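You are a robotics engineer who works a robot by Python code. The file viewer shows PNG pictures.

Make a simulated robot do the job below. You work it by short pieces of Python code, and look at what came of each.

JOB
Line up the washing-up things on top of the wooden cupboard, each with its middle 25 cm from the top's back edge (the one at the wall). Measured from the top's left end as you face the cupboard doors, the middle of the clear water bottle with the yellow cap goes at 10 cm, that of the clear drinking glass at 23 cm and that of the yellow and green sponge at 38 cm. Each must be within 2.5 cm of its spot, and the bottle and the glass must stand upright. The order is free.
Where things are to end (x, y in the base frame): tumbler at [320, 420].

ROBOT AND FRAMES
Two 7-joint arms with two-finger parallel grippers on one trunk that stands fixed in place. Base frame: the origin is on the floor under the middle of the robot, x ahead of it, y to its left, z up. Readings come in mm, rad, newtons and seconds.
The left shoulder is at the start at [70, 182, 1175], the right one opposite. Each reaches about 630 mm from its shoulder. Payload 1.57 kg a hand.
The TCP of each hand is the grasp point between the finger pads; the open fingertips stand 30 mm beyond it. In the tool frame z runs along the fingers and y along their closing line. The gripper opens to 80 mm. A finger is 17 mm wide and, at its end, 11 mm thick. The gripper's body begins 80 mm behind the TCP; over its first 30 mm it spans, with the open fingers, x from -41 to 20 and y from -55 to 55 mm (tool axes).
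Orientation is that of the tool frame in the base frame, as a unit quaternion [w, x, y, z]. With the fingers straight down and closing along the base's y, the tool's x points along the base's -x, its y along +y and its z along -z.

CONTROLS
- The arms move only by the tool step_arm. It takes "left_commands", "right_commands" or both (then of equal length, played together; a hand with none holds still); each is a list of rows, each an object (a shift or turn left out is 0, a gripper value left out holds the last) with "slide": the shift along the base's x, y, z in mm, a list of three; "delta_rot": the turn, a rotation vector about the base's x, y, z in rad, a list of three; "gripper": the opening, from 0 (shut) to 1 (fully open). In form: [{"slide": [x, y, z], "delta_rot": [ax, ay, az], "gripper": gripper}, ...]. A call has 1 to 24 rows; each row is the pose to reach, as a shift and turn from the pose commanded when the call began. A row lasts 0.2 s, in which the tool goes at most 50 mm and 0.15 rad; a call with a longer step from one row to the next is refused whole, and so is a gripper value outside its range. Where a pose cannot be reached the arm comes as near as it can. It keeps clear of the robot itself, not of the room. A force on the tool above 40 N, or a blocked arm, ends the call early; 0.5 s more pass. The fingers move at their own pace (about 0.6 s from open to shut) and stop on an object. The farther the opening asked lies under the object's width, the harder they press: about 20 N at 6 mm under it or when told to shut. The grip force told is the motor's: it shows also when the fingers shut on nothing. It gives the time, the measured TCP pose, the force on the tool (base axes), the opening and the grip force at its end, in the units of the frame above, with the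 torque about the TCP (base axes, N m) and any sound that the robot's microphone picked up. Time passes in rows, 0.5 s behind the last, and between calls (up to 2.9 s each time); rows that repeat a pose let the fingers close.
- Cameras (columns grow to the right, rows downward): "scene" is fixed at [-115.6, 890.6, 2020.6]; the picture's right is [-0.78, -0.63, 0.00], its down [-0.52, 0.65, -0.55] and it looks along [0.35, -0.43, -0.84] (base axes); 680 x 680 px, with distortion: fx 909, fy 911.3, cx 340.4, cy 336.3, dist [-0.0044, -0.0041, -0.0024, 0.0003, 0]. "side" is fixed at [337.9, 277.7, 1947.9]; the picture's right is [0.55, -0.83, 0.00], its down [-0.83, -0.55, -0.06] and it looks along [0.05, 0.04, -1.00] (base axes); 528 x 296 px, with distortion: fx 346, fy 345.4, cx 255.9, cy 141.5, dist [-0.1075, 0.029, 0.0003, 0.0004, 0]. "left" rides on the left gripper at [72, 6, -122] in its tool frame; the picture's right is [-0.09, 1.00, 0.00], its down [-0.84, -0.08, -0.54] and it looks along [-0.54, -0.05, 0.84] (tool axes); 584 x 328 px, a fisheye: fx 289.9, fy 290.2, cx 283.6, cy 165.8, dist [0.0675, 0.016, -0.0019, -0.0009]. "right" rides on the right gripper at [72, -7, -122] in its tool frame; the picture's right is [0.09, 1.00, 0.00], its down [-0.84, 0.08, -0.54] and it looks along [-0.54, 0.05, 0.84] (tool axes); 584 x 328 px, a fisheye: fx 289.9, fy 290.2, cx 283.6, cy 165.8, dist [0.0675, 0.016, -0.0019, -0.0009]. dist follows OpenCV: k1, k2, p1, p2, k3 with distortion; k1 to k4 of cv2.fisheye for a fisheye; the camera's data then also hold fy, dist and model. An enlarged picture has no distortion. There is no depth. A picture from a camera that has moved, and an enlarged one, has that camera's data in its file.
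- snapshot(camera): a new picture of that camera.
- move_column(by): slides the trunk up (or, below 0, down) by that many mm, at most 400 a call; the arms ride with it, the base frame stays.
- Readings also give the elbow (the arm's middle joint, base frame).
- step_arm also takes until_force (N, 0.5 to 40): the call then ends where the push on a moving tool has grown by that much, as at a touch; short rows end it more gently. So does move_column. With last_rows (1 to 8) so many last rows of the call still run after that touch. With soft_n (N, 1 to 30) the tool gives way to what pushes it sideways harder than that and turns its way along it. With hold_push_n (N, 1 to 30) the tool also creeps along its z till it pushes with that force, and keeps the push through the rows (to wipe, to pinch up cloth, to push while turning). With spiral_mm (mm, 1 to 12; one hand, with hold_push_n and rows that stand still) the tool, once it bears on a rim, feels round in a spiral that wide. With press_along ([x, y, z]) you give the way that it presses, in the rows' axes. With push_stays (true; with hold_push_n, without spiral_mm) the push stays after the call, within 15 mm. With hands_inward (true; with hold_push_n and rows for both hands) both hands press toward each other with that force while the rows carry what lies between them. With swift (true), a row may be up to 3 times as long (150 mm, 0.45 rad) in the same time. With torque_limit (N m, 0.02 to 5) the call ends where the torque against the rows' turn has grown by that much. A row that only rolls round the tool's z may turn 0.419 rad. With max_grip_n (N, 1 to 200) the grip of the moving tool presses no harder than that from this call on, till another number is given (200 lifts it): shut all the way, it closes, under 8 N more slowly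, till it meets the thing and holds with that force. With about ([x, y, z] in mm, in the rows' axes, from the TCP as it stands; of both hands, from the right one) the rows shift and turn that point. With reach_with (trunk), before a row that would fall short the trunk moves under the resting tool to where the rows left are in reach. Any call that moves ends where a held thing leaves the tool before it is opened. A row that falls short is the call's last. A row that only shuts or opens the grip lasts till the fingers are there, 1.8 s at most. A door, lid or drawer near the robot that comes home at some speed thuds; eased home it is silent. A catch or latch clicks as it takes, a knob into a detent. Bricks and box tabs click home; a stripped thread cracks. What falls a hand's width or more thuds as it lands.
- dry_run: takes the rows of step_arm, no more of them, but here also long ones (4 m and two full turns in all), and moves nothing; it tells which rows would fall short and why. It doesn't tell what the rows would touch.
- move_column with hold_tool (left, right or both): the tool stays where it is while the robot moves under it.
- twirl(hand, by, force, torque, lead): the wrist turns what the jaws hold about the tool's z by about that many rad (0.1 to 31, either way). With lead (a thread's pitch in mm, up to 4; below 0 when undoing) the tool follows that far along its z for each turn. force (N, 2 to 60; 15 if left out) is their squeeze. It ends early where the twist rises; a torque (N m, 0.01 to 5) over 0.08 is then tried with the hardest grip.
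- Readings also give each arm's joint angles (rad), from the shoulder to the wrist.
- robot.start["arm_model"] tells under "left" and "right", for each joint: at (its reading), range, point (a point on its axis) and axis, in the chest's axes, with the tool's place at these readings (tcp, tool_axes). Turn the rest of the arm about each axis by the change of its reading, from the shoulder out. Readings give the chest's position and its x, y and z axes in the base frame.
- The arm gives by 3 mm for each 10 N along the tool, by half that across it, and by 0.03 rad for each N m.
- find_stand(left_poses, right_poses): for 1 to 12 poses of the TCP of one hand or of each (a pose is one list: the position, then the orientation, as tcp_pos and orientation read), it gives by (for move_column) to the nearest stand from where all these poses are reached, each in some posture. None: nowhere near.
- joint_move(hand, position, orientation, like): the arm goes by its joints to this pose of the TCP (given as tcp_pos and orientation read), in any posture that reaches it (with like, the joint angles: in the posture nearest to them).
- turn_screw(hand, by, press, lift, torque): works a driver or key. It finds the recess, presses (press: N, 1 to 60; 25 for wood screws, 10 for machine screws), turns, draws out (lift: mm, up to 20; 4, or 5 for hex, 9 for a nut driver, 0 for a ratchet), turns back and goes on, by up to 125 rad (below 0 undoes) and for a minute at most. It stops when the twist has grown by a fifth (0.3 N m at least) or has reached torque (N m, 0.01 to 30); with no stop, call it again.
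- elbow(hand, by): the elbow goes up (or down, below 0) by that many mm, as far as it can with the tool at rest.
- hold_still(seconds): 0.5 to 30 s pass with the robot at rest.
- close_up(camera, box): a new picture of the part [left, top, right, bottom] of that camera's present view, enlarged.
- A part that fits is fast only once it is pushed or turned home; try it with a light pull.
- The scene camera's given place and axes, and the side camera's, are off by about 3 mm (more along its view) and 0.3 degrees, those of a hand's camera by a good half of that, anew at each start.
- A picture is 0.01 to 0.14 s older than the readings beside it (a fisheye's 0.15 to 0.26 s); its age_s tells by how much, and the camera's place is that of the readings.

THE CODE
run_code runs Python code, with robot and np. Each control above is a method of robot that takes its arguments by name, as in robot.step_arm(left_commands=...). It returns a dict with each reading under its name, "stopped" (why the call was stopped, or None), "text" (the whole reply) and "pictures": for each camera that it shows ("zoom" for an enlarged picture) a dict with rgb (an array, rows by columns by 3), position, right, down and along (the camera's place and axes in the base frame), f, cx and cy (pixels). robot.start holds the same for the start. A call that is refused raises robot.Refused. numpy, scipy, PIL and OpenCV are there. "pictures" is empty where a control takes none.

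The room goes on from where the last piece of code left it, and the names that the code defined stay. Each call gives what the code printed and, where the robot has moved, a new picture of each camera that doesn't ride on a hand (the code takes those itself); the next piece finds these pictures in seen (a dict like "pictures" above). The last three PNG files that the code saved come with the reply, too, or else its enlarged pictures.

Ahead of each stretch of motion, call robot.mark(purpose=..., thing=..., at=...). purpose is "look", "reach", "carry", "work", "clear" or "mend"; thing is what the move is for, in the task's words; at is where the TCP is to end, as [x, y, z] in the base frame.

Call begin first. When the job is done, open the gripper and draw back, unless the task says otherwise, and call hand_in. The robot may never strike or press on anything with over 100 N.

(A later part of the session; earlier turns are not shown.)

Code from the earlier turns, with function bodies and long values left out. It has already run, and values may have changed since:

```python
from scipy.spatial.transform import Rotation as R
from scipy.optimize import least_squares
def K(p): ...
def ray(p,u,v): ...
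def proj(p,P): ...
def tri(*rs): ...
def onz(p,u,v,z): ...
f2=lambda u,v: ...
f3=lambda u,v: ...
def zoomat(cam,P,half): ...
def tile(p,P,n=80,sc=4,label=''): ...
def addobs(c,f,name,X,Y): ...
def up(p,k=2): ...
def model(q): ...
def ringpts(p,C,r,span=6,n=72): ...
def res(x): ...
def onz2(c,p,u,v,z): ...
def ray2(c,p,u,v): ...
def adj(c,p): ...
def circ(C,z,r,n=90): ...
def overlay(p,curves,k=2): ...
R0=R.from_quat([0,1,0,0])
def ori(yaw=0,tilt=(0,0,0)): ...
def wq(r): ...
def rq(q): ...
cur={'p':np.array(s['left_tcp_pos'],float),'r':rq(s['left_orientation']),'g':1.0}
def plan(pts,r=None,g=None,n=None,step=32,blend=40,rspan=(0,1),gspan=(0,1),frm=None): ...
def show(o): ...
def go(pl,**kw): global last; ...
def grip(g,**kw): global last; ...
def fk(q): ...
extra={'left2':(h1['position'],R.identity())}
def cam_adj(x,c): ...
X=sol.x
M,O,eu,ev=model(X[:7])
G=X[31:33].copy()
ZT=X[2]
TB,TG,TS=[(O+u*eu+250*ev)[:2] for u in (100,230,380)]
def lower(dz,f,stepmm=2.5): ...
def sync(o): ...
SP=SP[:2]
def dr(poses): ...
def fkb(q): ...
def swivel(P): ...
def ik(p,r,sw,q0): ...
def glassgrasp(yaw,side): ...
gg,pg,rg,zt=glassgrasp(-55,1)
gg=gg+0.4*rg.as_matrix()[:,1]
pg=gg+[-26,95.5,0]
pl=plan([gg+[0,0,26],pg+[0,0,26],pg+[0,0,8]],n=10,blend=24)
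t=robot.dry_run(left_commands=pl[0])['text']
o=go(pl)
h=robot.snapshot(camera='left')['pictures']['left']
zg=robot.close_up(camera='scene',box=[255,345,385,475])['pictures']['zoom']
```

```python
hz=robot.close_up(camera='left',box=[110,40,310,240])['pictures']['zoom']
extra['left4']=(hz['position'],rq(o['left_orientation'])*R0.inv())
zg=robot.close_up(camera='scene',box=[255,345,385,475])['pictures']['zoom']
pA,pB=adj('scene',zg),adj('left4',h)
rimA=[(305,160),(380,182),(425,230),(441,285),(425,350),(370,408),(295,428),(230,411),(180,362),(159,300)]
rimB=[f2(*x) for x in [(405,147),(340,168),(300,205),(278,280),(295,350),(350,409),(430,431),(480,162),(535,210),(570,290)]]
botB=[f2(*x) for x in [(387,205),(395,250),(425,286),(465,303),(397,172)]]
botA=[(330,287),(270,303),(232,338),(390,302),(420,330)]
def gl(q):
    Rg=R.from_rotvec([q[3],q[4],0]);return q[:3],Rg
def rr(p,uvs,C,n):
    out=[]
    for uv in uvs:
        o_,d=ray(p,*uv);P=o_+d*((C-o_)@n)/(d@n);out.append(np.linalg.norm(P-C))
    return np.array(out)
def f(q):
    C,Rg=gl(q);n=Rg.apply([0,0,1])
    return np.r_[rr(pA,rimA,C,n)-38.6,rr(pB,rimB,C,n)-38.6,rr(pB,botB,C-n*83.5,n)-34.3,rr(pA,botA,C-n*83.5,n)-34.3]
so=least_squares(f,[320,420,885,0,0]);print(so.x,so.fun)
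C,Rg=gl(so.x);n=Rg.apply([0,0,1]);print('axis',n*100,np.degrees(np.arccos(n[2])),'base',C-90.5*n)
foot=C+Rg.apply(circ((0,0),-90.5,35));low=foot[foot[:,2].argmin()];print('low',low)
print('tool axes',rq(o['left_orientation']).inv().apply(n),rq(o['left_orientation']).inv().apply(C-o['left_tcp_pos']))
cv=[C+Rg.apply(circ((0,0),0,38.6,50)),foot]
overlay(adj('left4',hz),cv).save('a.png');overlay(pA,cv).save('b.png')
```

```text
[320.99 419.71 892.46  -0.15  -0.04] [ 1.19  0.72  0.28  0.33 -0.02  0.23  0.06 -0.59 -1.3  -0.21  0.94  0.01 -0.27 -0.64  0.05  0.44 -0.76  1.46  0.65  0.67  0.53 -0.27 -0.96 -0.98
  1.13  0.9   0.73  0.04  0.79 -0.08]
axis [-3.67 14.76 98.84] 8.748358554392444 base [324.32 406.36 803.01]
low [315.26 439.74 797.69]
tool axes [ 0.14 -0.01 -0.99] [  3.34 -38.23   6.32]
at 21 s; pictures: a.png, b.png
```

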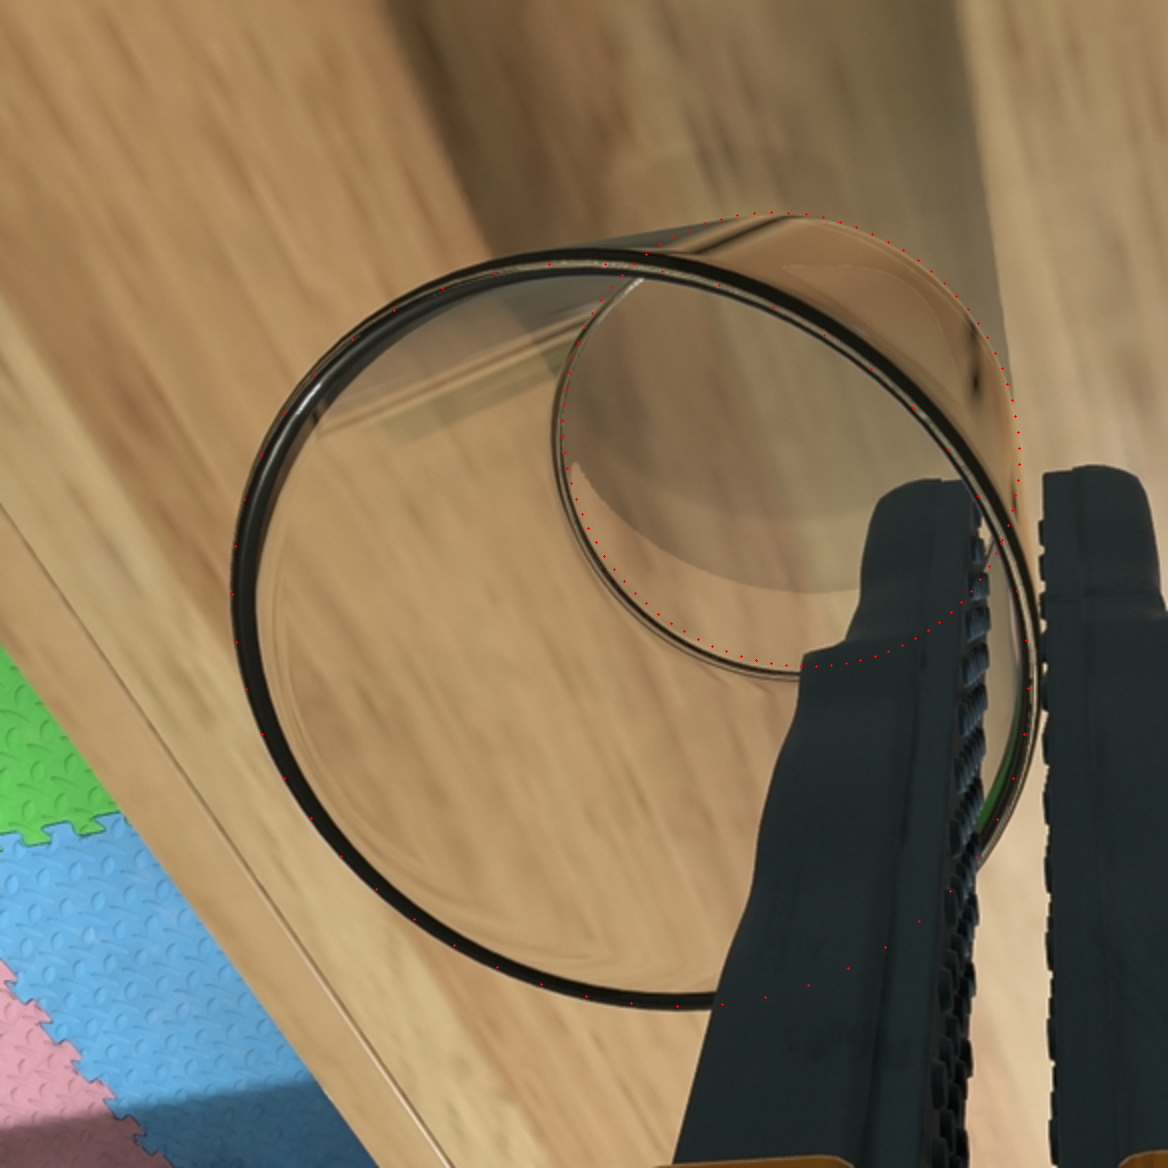

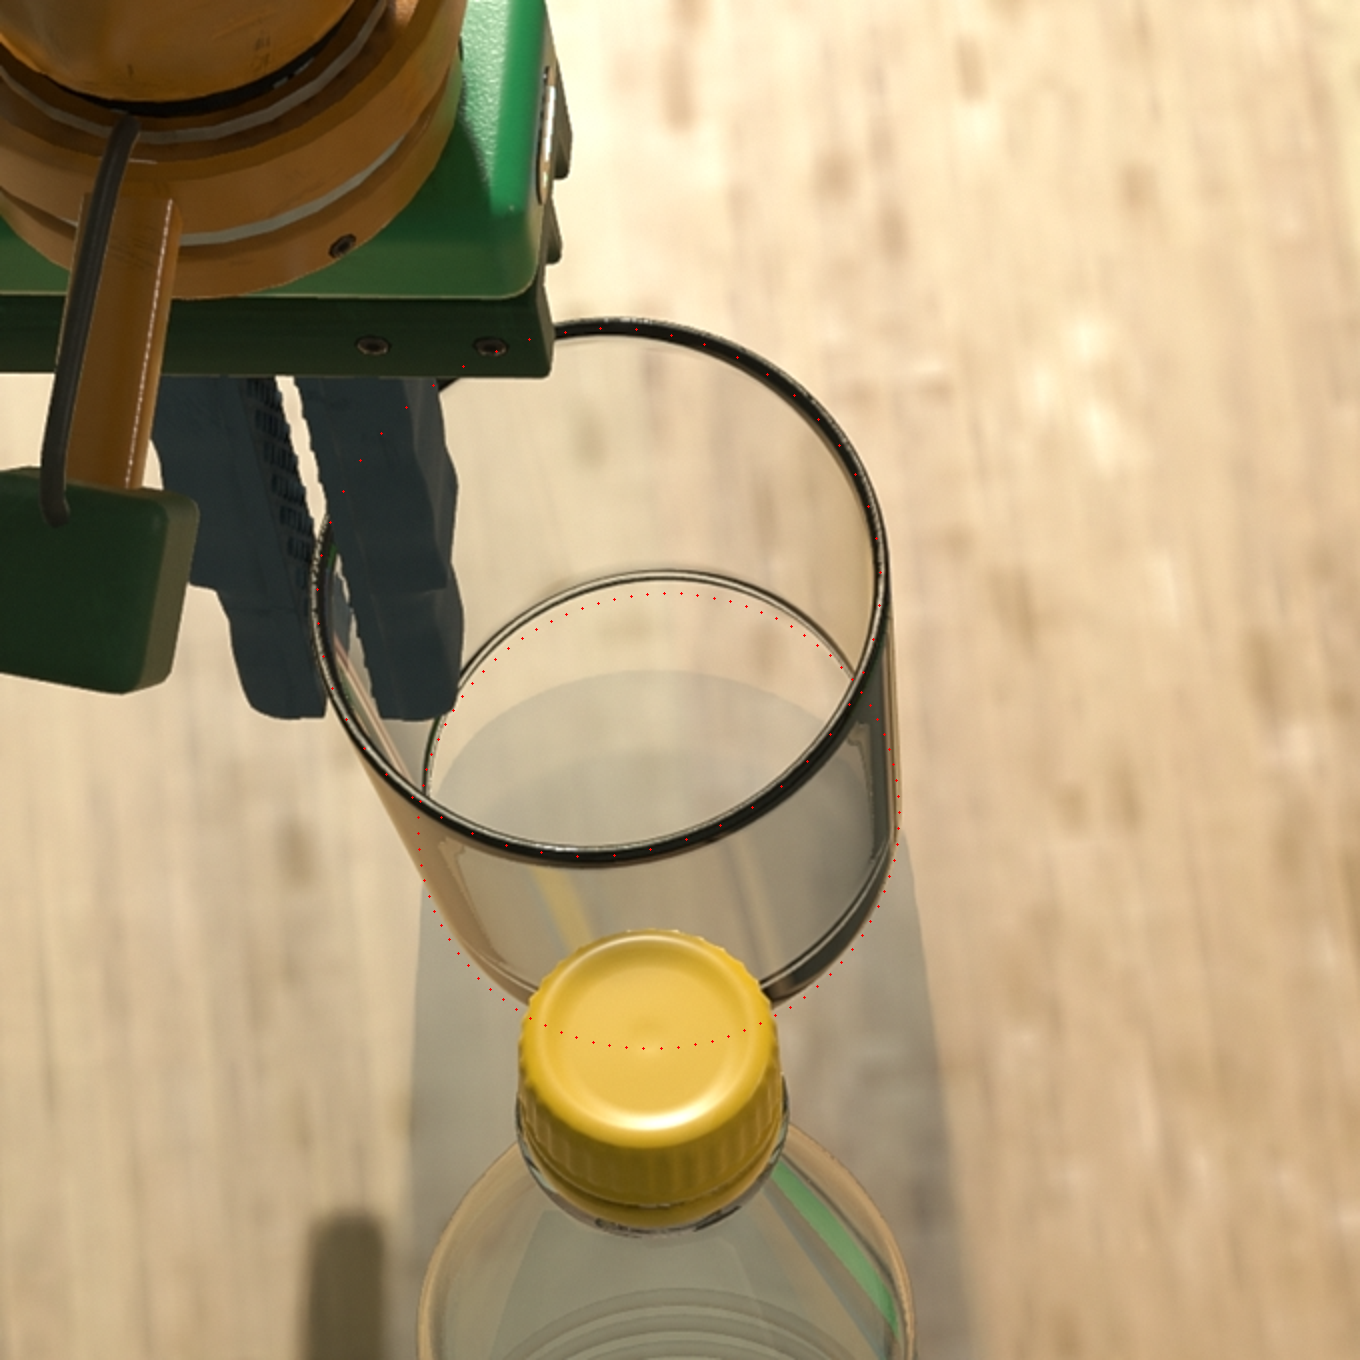

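```python
tp=np.array(o['left_tcp_pos']);rm=rq(o['left_orientation']);rvg=Rg.as_rotvec()
bias=np.array([1.5,1.2,0])
def pose_at(fr,gap):
    Rc=R.from_rotvec(-rvg*fr);Rt=Rc*Rg
    zlow=Rt.apply(circ((0,0),-90.5,35))[:,2].min()
    Cn=np.r_[C[:2]+(np.array([322.5,421.8])-C[:2])*fr,low[2]+gap-zlow]
    return Cn+Rc.apply(tp-C)+bias,Rc*rm
seq=[pose_at(0,-3),pose_at(0,1),pose_at(.2,2),pose_at(.5,2),pose_at(.8,2),pose_at(1,1.5)]
rows=[{'slide':(p-cur['p']).tolist(),'delta_rot':(r*cur['r'].inv()).as_rotvec().tolist()} for p,r in seq]
for r_ in rows: print(np.array(r_['slide']),np.array(r_['delta_rot']))
t=robot.dry_run(left_commands=rows)['text'];print(t);assert 'every row' in t
robot.mark(purpose='mend',thing='clear drinking glass',at=seq[-1][0].tolist())
o=go((rows,{'p':seq[-1][0],'r':seq[-1][1]}))
h=robot.snapshot(camera='left')['pictures']['left'];up(h).save('a.png')
zg=robot.close_up(camera='scene',box=[255,345,385,475])['pictures']['zoom']
overlay(adj('scene',zg),[circ(TG,X[33]+1,38.6,50),circ(TG,ZT+1,35,50)],1).save('b.png')
```

```text
[ 0.01 -4.75  6.12] [-0.01  0.01  0.01]
[ 0.01 -4.75 10.12] [-0.01  0.01  0.01]
[ 0.34 -4.44 10.77] [0.02 0.02 0.01]
[ 0.84 -4.01 10.08] [0.06 0.03 0.01]
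[ 1.34 -3.59  9.18] [0.11 0.04 0.01]
[ 1.68 -3.32  7.97] [0.14 0.05 0.01]
every row is in reach
{'stopped': None, 'time': 23.0, 'left_tcp_pos': [356.1, 440.1, 894.7], 'left_orientation': [-0.066, 0.456, 0.887, 0.026], 'left_wrist_force': [0.8, 0.1, -2.7], 'left_ft_torque': [0.06, -0.01, 0.0], 'left_opening': 4.9, 'left_gripper_force': 20.0, 'left_elbow': [270.6, 238.4, 1107.4], 'left_joint angles': [1.227, 0.166, 1.367, 1.028, 1.869, 1.546, 1.04], 'chest position': [3.9, 1.6, 1175.2]}
["left joints allow a turn about the tool's z of: [4.363, -1.92]"]
at 23 s; pictures: scene, side, a.png, b.png
```

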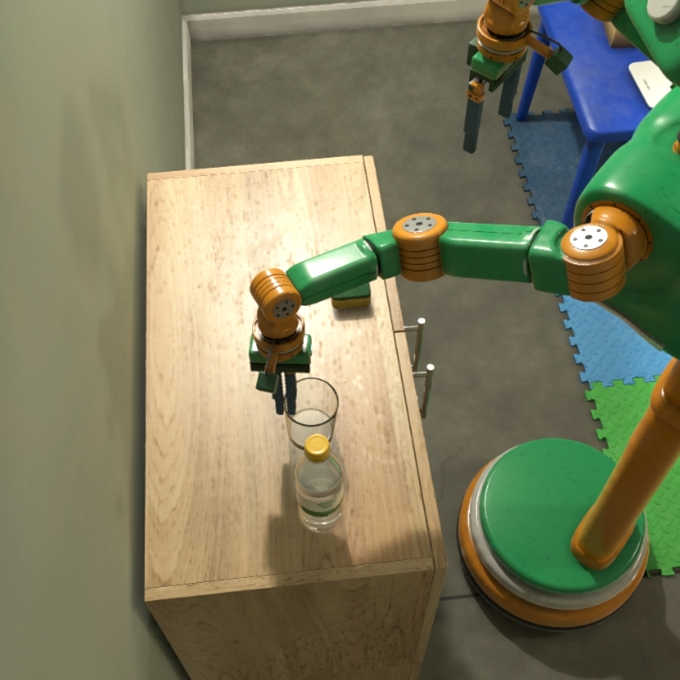

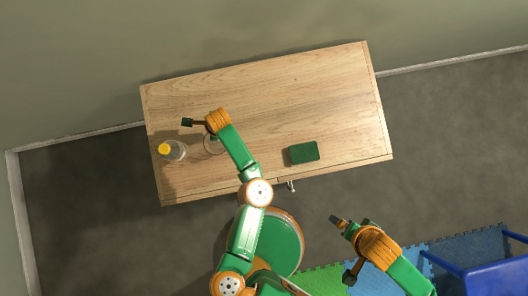

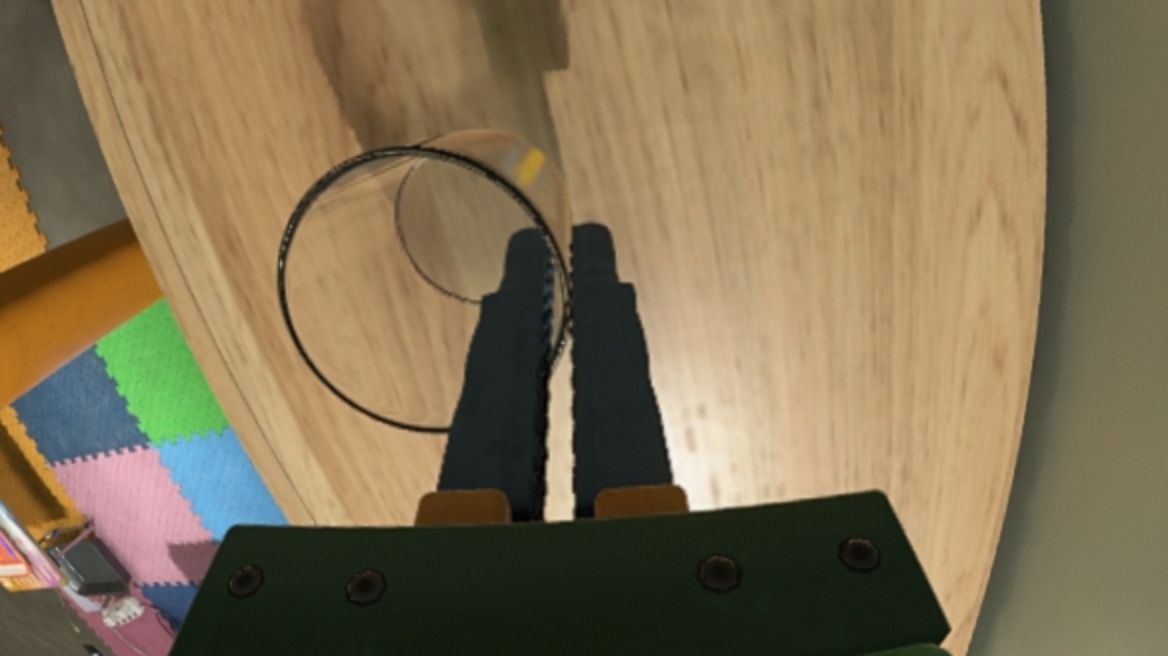

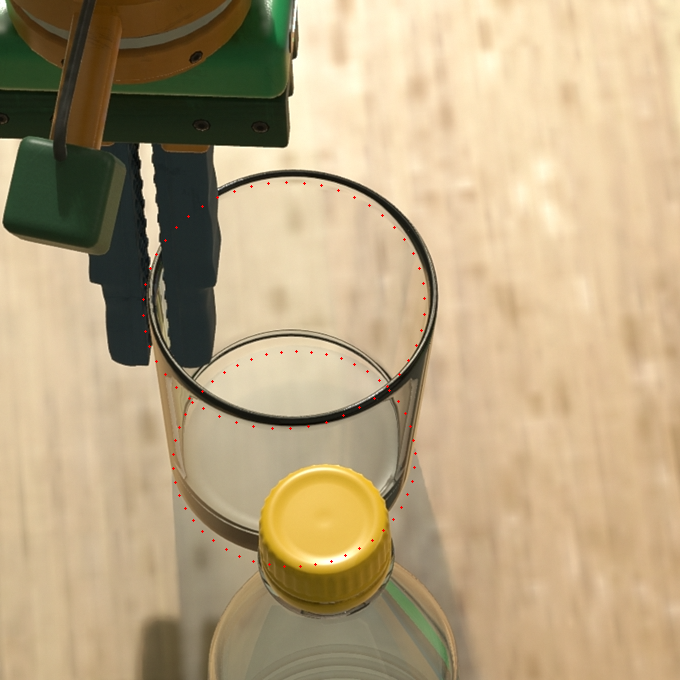

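```python
robot.mark(purpose='carry',thing='clear drinking glass',at=(cur['p']-[0,0,3]).tolist())
o=lower(6,2.5,1.5)
zg=robot.close_up(camera='scene',box=[255,345,385,475])['pictures']['zoom']
overlay(adj('scene',zg),[circ(TG,X[33],38.6,50),circ(TG,ZT,35,50)],1).save('b.png')
```

```text
{'stopped': "stopped in row 3 (left hand): the force on the tool changed by as much as was asked; the commanded pose now lies on the row's line, as far along as the tool got", 'time': 24.2, 'left_tcp_pos': [356.8, 440.0, 895.2], 'left_orientation': [-0.067, 0.456, 0.887, 0.025], 'left_wrist_force': [0.0, 0.0, -1.8], 'left_ft_torque': [-0.02, 0.01, 0.03], 'left_opening': 4.9, 'left_gripper_force': 20.0, 'left_elbow': [272.4, 242.4, 1105.8], 'left_joint angles': [1.227, 0.175, 1.368, 1.011, 1.868, 1.545, 1.049], 'chest position': [3.7, 1.3, 1175.2]}
["left joints allow a turn about the tool's z of: [4.189, -1.92]", "stopped in row 3 (left hand): the force on the tool changed by as much as was asked; the commanded pose now lies on the row's line, as far along as the tool got"]
at 24 s; pictures: scene, side, b.png
```

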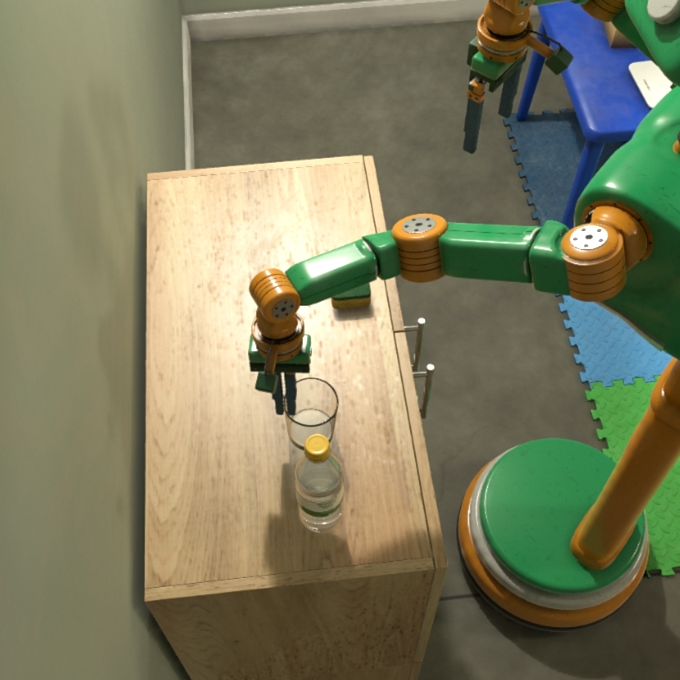

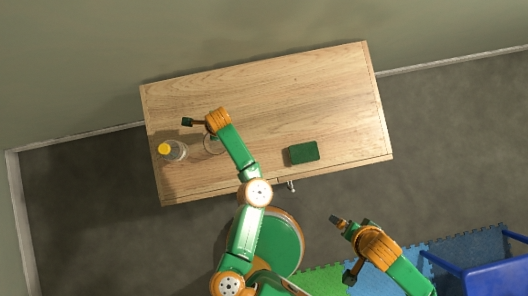

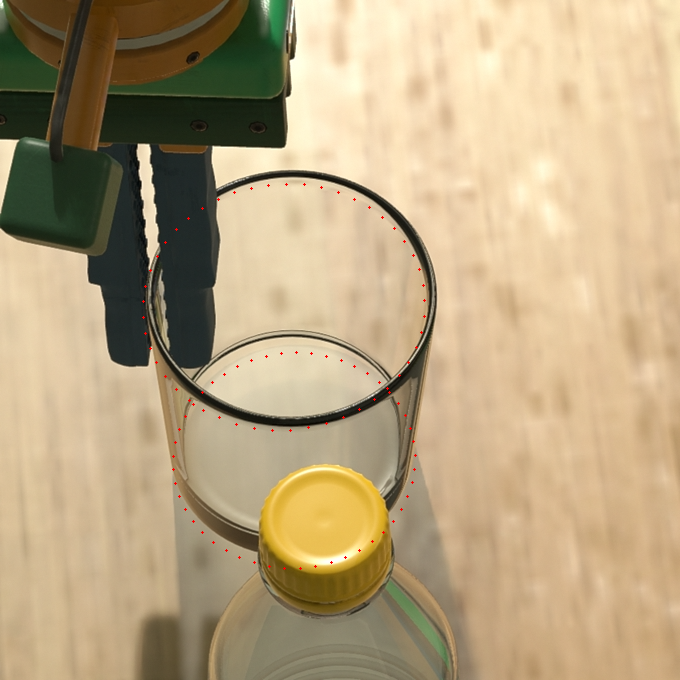

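```python
sync(o);p0=cur['p'].copy();p1=p0+[4,-5,48]
robot.mark(purpose='clear',thing='clear drinking glass',at=p1.tolist())
rows=[{'slide':[0,0,-1],'gripper':0.1},{'slide':[0,0,-1],'gripper':0.22},{'slide':[0,0,-1],'gripper':0.36}]
o=go((rows,{'p':p0-[0,0,1],'g':0.36}))
assert o['left_opening']>20
o=go(plan([p1],n=4))
zg=robot.close_up(camera='scene',box=[255,345,385,475])['pictures']['zoom']
overlay(adj('scene',zg),[circ(TG,X[33],38.6,50),circ(TG,ZT,35,50)],1).save('b.png')
rs=ori(-46)
for pts in ([[420,300,935],[*(SP-8*eu[:2]),895],[*SP,868]],[[420,320,930],[445,230,875],[*SP,868]],[[430,320,925],[440,240,850],[*(SP-45*eu[:2]),838],[*SP,833]]):
    pl=plan(pts,r=rs,g=1.0,step=40,blend=60,rspan=(0.1,.8),gspan=(.15,.7))
    print(len(pl[0]),robot.dry_run(left_commands=pl[0])['text'])
```

```text
{'stopped': None, 'time': 25.0, 'left_tcp_pos': [355.4, 439.7, 894.5], 'left_orientation': [-0.068, 0.456, 0.887, 0.023], 'left_wrist_force': [-0.2, -0.9, 0.6], 'left_ft_torque': [0.01, 0.0, -0.04], 'left_opening': 28.8, 'left_gripper_force': 0.1, 'left_elbow': [267.5, 244.1, 1107.7], 'left_joint angles': [1.225, 0.175, 1.368, 1.009, 1.866, 1.546, 1.049], 'chest position': [3.5, 1.1, 1175.3]}
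["left joints allow a turn about the tool's z of: [4.189, -1.92]"]
{'stopped': None, 'time': 26.2, 'left_tcp_pos': [359.4, 435.2, 942.0], 'left_orientation': [-0.067, 0.456, 0.887, 0.024], 'left_wrist_force': [-0.1, -0.3, 0.0], 'left_ft_torque': [0.02, 0.02, 0.03], 'left_opening': 28.8, 'left_gripper_force': 0.0, 'left_elbow': [279.9, 236.5, 1132.0], 'left_joint angles': [1.335, 0.148, 1.302, 1.073, 1.794, 1.658, 1.012], 'chest position': [2.7, 2.7, 1175.1]}
["left joints allow a turn about the tool's z of: [4.189, -1.92]"]
12 every row is in reach
12 every row is in reach
13 every row is in reach
at 26 s; pictures: scene, side, b.png
```

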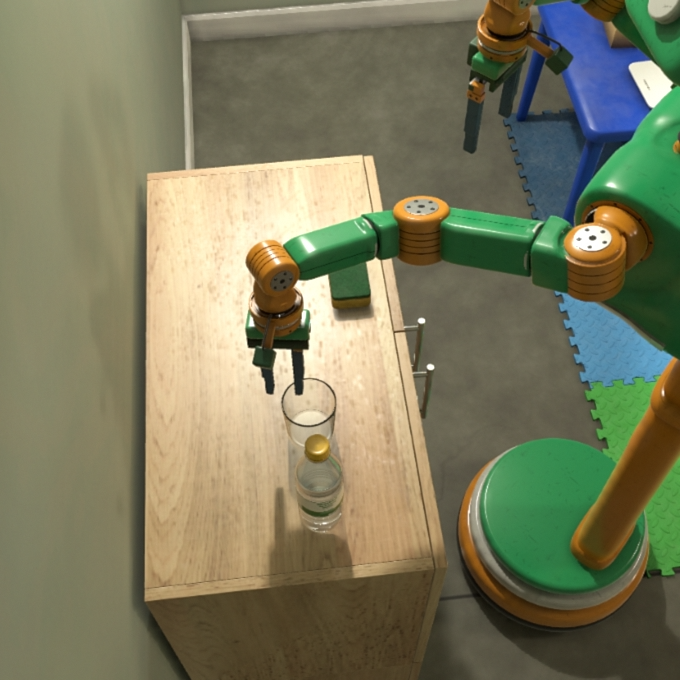

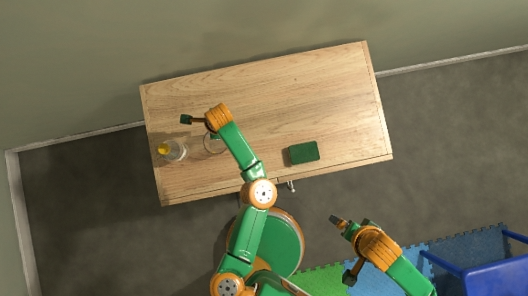

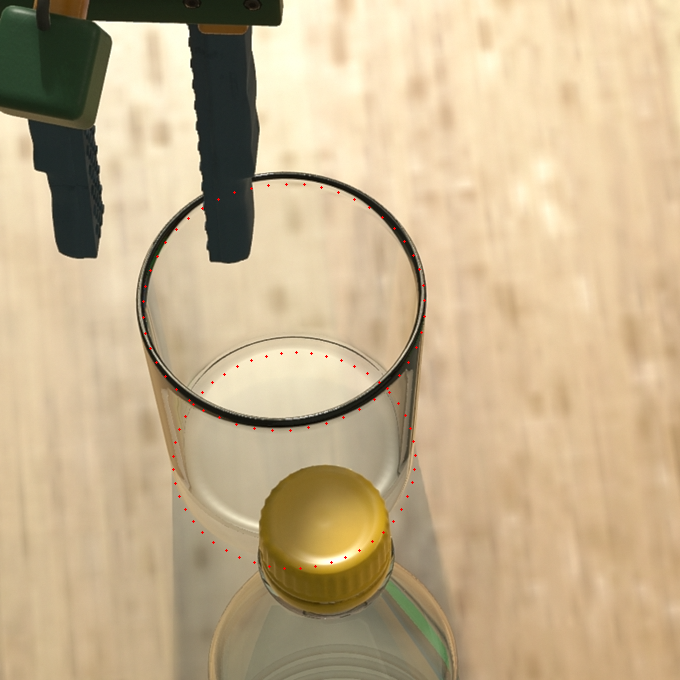

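```python
pl=plan([[425,315,932],[447,215,880],[*SP,868]],r=rs,g=1.0,step=40,blend=60,rspan=(0.1,.8),gspan=(.15,.7))
more=[{'slide':(np.array(p)-cur['p']).tolist(),'delta_rot':(rs*cur['r'].inv()).as_rotvec().tolist()} for p in ([*SP,850],[*SP,833],[*(SP+[0,5]),850],[*(SP*.7+TS*.3),858],[*(SP*.3+TS*.7),858],[*TS,850],[*TS,833],[*TS,900])]
t=robot.dry_run(left_commands=pl[0]+more)['text'];print(t)
if 'every row' in t:
    robot.mark(purpose='reach',thing='yellow and green sponge',at=[float(SP[0]),float(SP[1]),833.])
    o=go(pl);print(cur['p'])
    h=robot.snapshot(camera='left')['pictures']['left']
    extra['left5']=(h['position'],rq(o['left_orientation'])*R0.inv())
    def rect(c,z,ang=-46.2):
        P=[(a,b,0) for a in np.linspace(-47.5,47.5,12) for b in (-33.3,33.3)]+[(a,b,0) for a in (-47.5,47.5) for b in np.linspace(-33.3,33.3,9)]
        return R.from_euler('z',ang,degrees=True).apply(P)+[c[0],c[1],z]
    ft=rs.apply([(a,b,0) for a in(-8.5,0,8.5) for b in(-40,40)])+[*o['left_tcp_pos'][:2],828.6]
    overlay(adj('left5',h),[rect(SP,828.6),ft]).save('a.png')
```

```text
every row is in reach
{'stopped': None, 'time': 30.2, 'left_tcp_pos': [452.2, 169.2, 867.6], 'left_orientation': [-0.001, 0.389, 0.921, 0.0], 'left_wrist_force': [-0.6, -0.3, 0.7], 'left_ft_torque': [0.01, -0.01, -0.03], 'left_opening': 80.2, 'left_gripper_force': 0.2, 'left_elbow': [252.6, 117.9, 1073.3], 'left_joint angles': [0.984, -0.374, 0.757, 0.991, 2.334, 1.679, 1.998], 'chest position': [2.9, 1.1, 1174.0]}
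["left joints allow a turn about the tool's z of: [5.236, 0.0]"]
[452.08 169.81 868.  ]
at 30 s; pictures: scene, side, a.png
```

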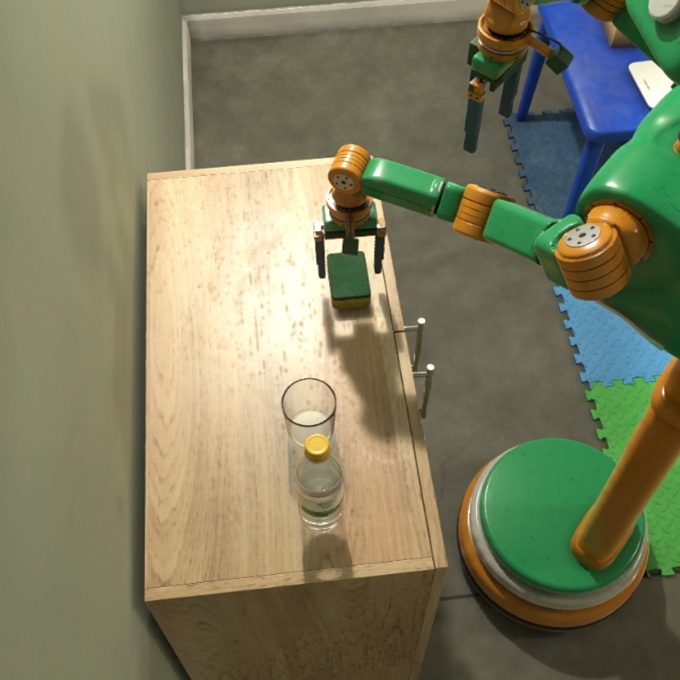

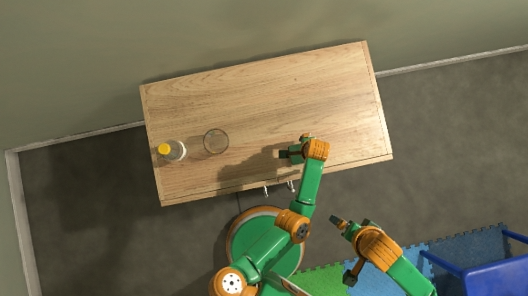

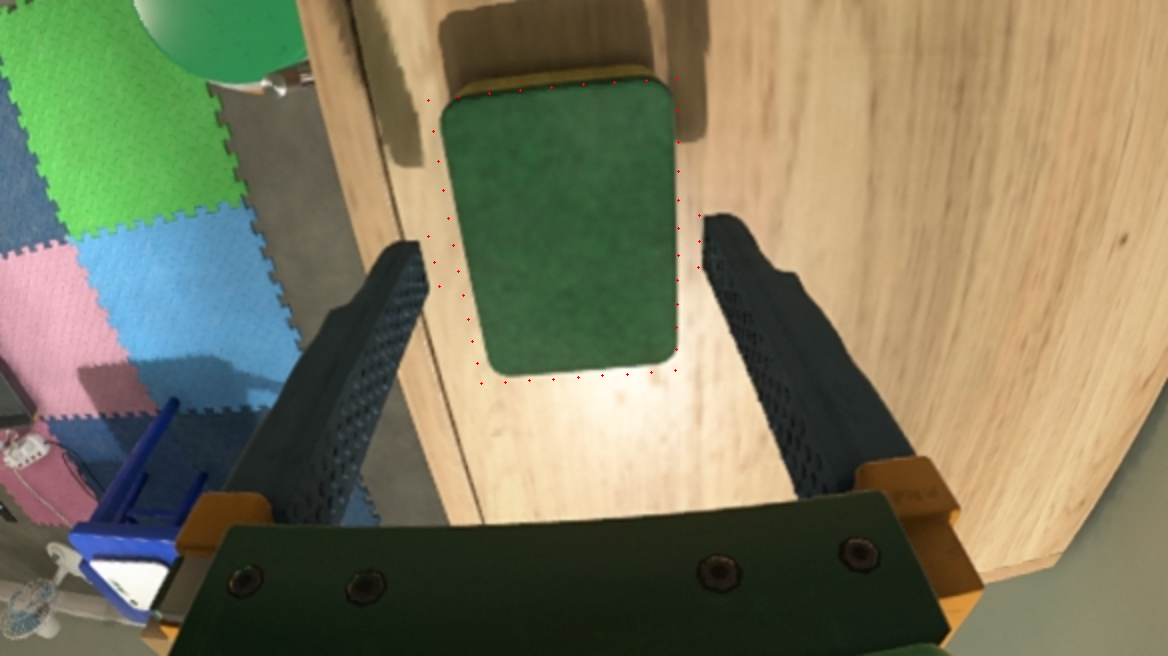

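```python
gs=np.r_[SP+[0,1.2],834.]
pl=plan([gs],n=4);t=robot.dry_run(left_commands=pl[0])['text'];print(t);assert 'every row' in t
o=go(pl)
assert not o['stopped'] and np.linalg.norm(o['left_wrist_force'])<3 and np.linalg.norm(o['left_tcp_pos']-gs)<4
o=grip(0.68,max_grip_n=10)
h=robot.snapshot(camera='left')['pictures']['left'];up(h).save('a.png')
```

```text
every row is in reach
{'stopped': None, 'time': 31.4, 'left_tcp_pos': [451.3, 171.2, 835.1], 'left_orientation': [-0.001, 0.389, 0.921, -0.001], 'left_wrist_force': [0.5, -0.1, -0.1], 'left_ft_torque': [0.01, -0.03, 0.0], 'left_opening': 80.2, 'left_gripper_force': 0.0, 'left_elbow': [250.0, 126.8, 1066.4], 'left_joint angles': [0.955, -0.332, 0.787, 0.864, 2.351, 1.553, 2.039], 'chest position': [3.0, 1.2, 1174.0]}
["left joints allow a turn about the tool's z of: [5.236, -0.873]"]
{'stopped': None, 'time': 32.9, 'left_tcp_pos': [451.7, 171.0, 835.1], 'left_orientation': [-0.002, 0.389, 0.921, 0.0], 'left_wrist_force': [0.4, -0.2, 0.2], 'left_ft_torque': [-0.03, -0.04, 0.01], 'left_opening': 54.6, 'left_gripper_force': 4.1, 'left_elbow': [250.0, 126.8, 1066.4], 'left_joint angles': [0.958, -0.33, 0.787, 0.855, 2.349, 1.55, 2.044], 'chest position': [2.7, 1.2, 1174.0]}
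["left joints allow a turn about the tool's z of: [5.236, -0.873]"]
at 33 s; pictures: scene, side, a.png
```

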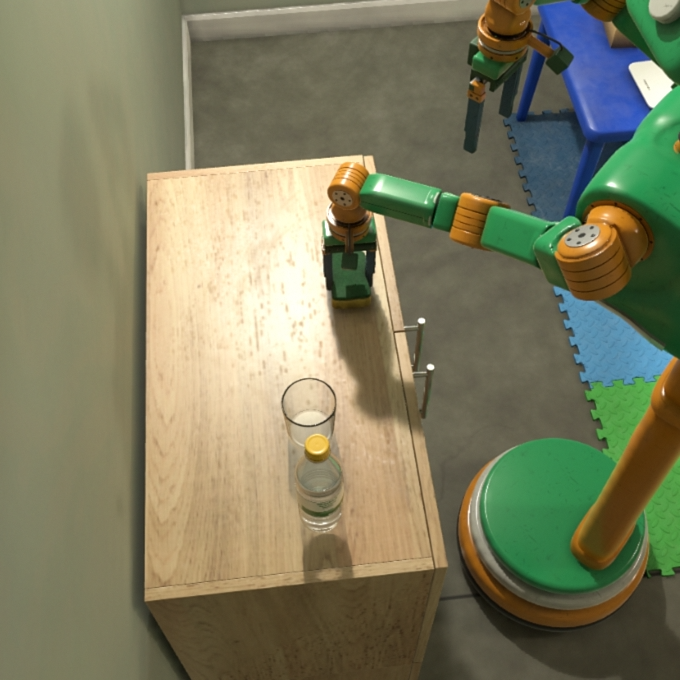

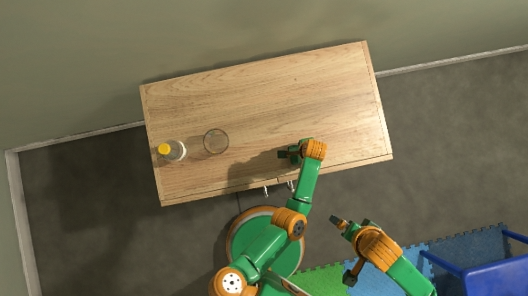

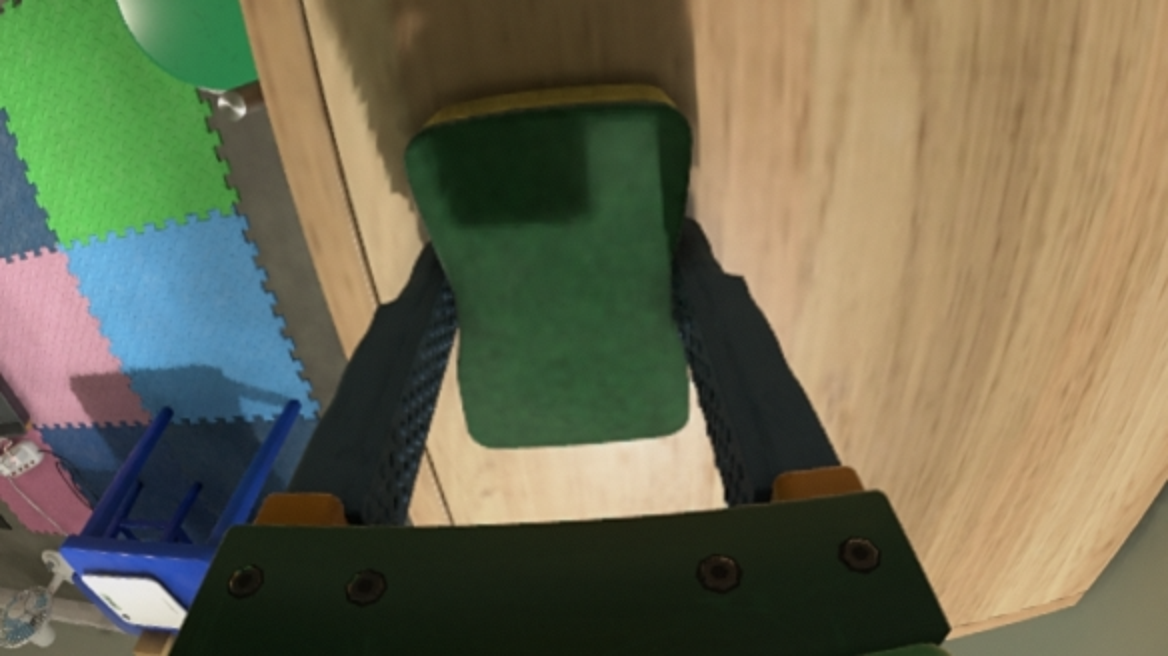

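```python
ps=np.r_[TS,834.5]
pl=plan([gs+[0,3,26],ps+[0,0,26],ps],r=ori(-45),n=11,blend=26)
t=robot.dry_run(left_commands=pl[0])['text'];print(t);assert 'every row' in t
robot.mark(purpose='carry',thing='yellow and green sponge',at=ps.tolist())
o=go(pl)
h=robot.snapshot(camera='left')['pictures']['left'];up(h).save('a.png')
```

```text
every row is in reach
{'stopped': None, 'time': 35.8, 'left_tcp_pos': [428.0, 317.8, 833.7], 'left_orientation': [-0.001, 0.381, 0.925, -0.001], 'left_wrist_force': [0.3, 0.5, 0.3], 'left_ft_torque': [0.01, 0.03, 0.02], 'left_opening': 54.6, 'left_gripper_force': 4.0, 'left_elbow': [258.0, 203.9, 1064.1], 'left_joint angles': [0.979, 0.017, 0.942, 0.841, 2.412, 1.566, 1.698], 'chest position': [4.2, 1.0, 1174.5]}
["left joints allow a turn about the tool's z of: [4.887, -1.396]"]
at 36 s; pictures: scene, side, a.png
```

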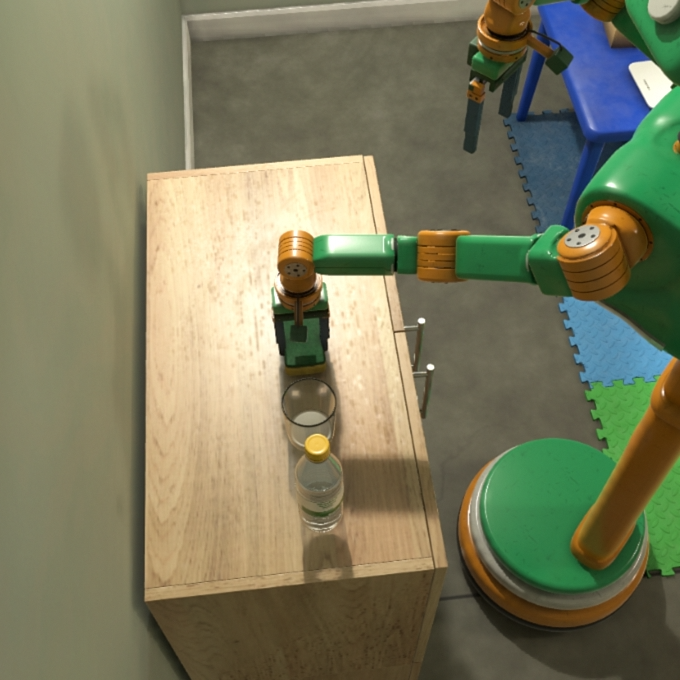

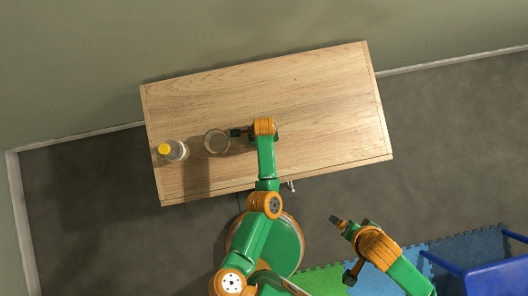

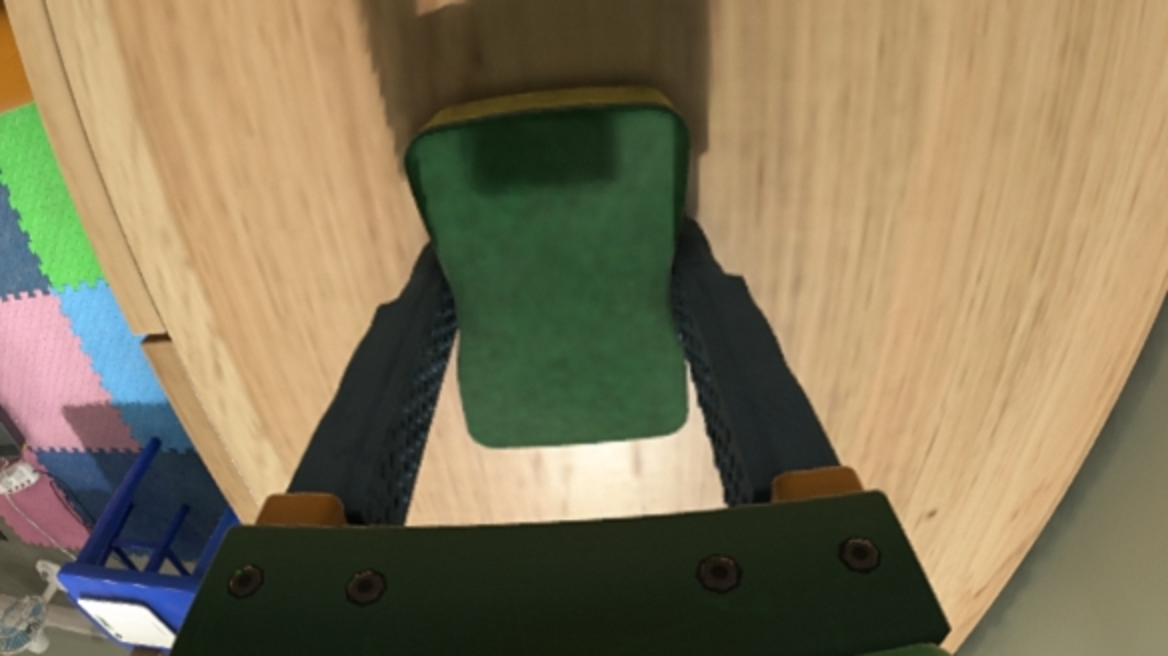

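```python
for end in ([405,300,975],[420,310,965],[425,315,945]):
    pl=plan([ps+[0,0,60],end],step=40,blend=25)
    t=robot.dry_run(left_commands=pl[0])['text'];print(end,t)
    if 'every row' in t: break
assert 'every row' in t
robot.mark(purpose='clear',thing='yellow and green sponge',at=[float(x) for x in end])
o=grip(1.0);assert o['left_opening']>75
pl[1]['g']=1.0
o=go(pl)
zA=robot.close_up(camera='scene',box=[205,310,435,540])['pictures']['zoom']
zB=robot.close_up(camera='side',box=[135,85,305,180])['pictures']['zoom']
cv=[circ(TG,X[33],38.6,40),circ(TB,1012,15,16),rect(TS,828.6,-45)]
overlay(adj('scene',zA),cv).save('a.png');overlay(adj('side',zB),cv).save('b.png')
```

```text
[405, 300, 975] every row is in reach
{'stopped': None, 'time': 36.4, 'left_tcp_pos': [428.2, 317.6, 833.9], 'left_orientation': [-0.001, 0.381, 0.925, -0.002], 'left_wrist_force': [-0.1, 0.5, -0.1], 'left_ft_torque': [0.01, -0.01, 0.0], 'left_opening': 79.9, 'left_gripper_force': 0.1, 'left_elbow': [259.2, 204.8, 1065.5], 'left_joint angles': [0.981, 0.019, 0.942, 0.834, 2.412, 1.566, 1.702], 'chest position': [4.2, 1.0, 1174.5]}
["left joints allow a turn about the tool's z of: [4.887, -1.396]"]
{'stopped': None, 'time': 38.1, 'left_tcp_pos': [403.1, 299.6, 975.3], 'left_orientation': [-0.001, 0.381, 0.925, 0.0], 'left_wrist_force': [1.0, -0.1, 0.4], 'left_ft_torque': [-0.02, 0.0, -0.01], 'left_opening': 79.9, 'left_gripper_force': 0.0, 'left_elbow': [281.1, 148.8, 1124.0], 'left_joint angles': [1.272, -0.241, 1.045, 1.4, 1.958, 1.941, 1.353], 'chest position': [4.1, 0.8, 1175.0]}
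["left joints allow a turn about the tool's z of: [4.014, -1.571]"]
at 38 s; pictures: scene, side, a.png, b.png
```

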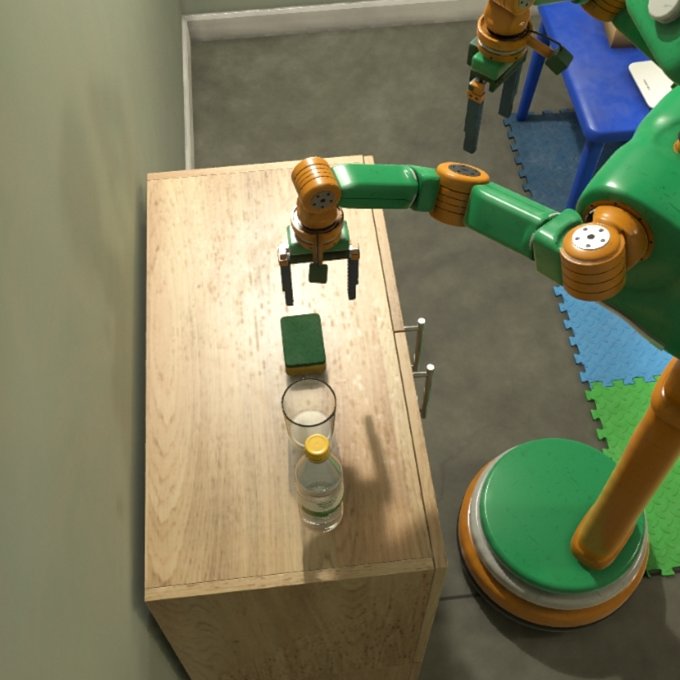

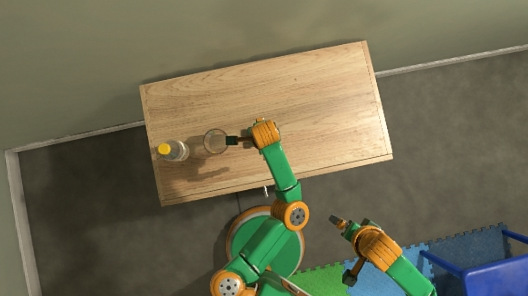

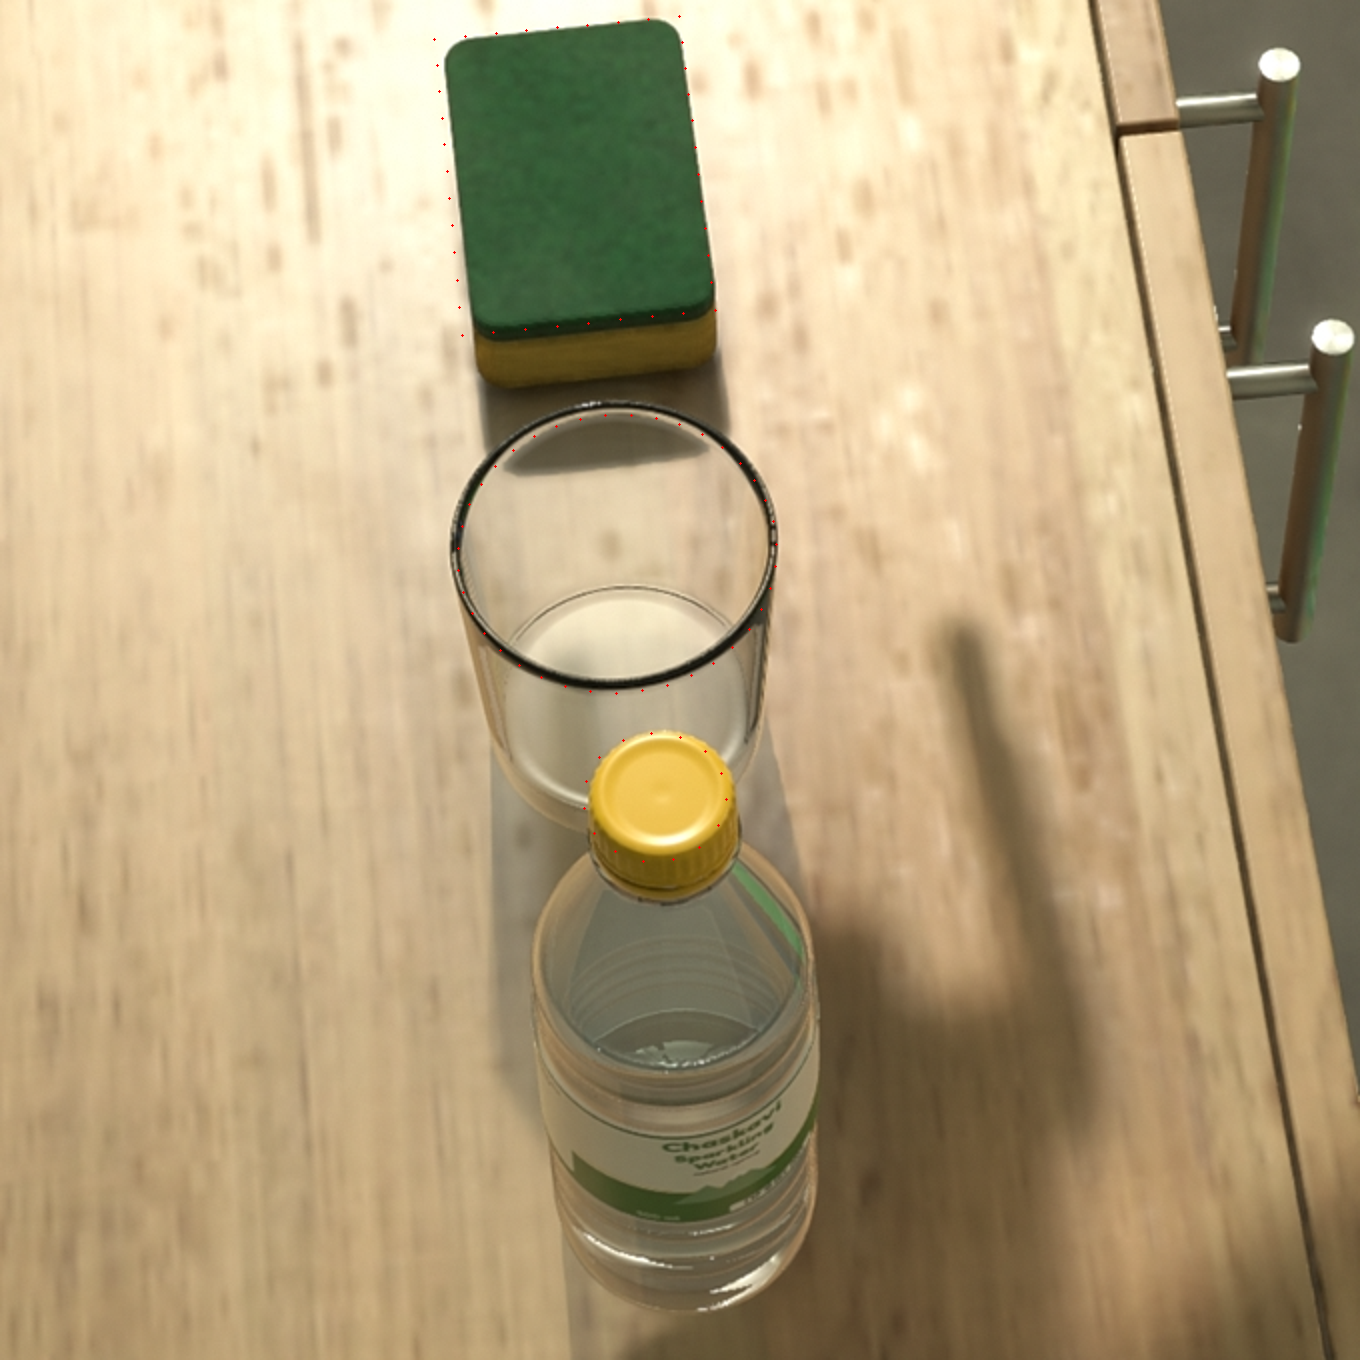

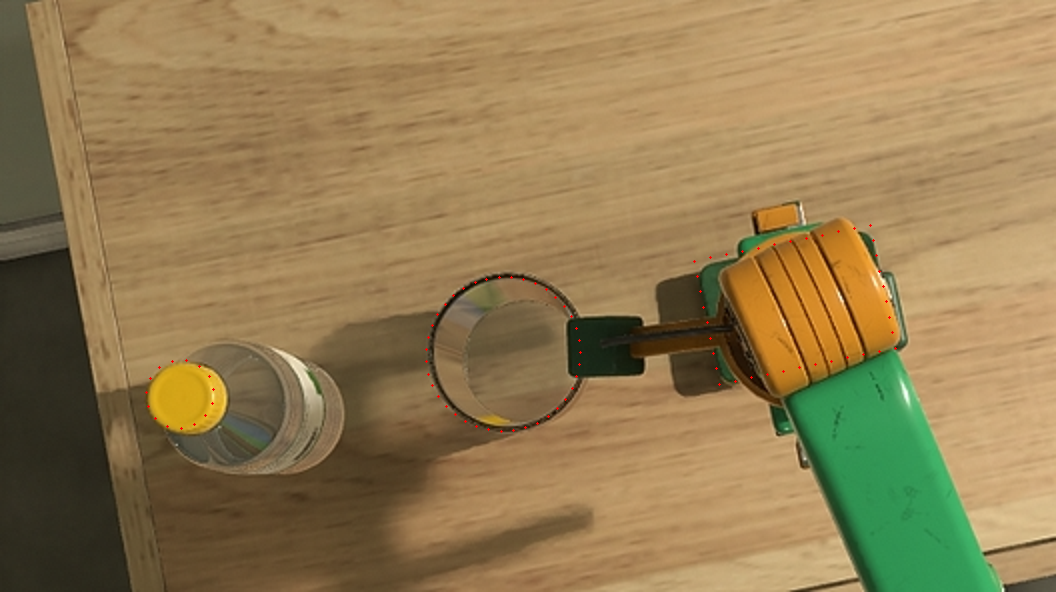

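```python
pA=adj('scene',zA)
for n,uv,z in [('bottle',(662,794),X[37]),('glass',(614,543),X[33]),('sponge',(578,171),828.6)]:
    P=onz(pA,*f2(*uv),z);print(n,P[:2],'from left',round((P-O)@eu,1),'from back',round((P-O)@ev,1))
```

```text
bottle [231.04 513.68] from left 100.1 from back 251.6
glass [326.07 421.49] from left 232.5 from back 249.4
sponge [429.09 315.37] from left 380.4 from back 251.5
at 38 s; pictures: none, as the robot has not moved
```

Request:
hand_in()

```text
Handed in.
```

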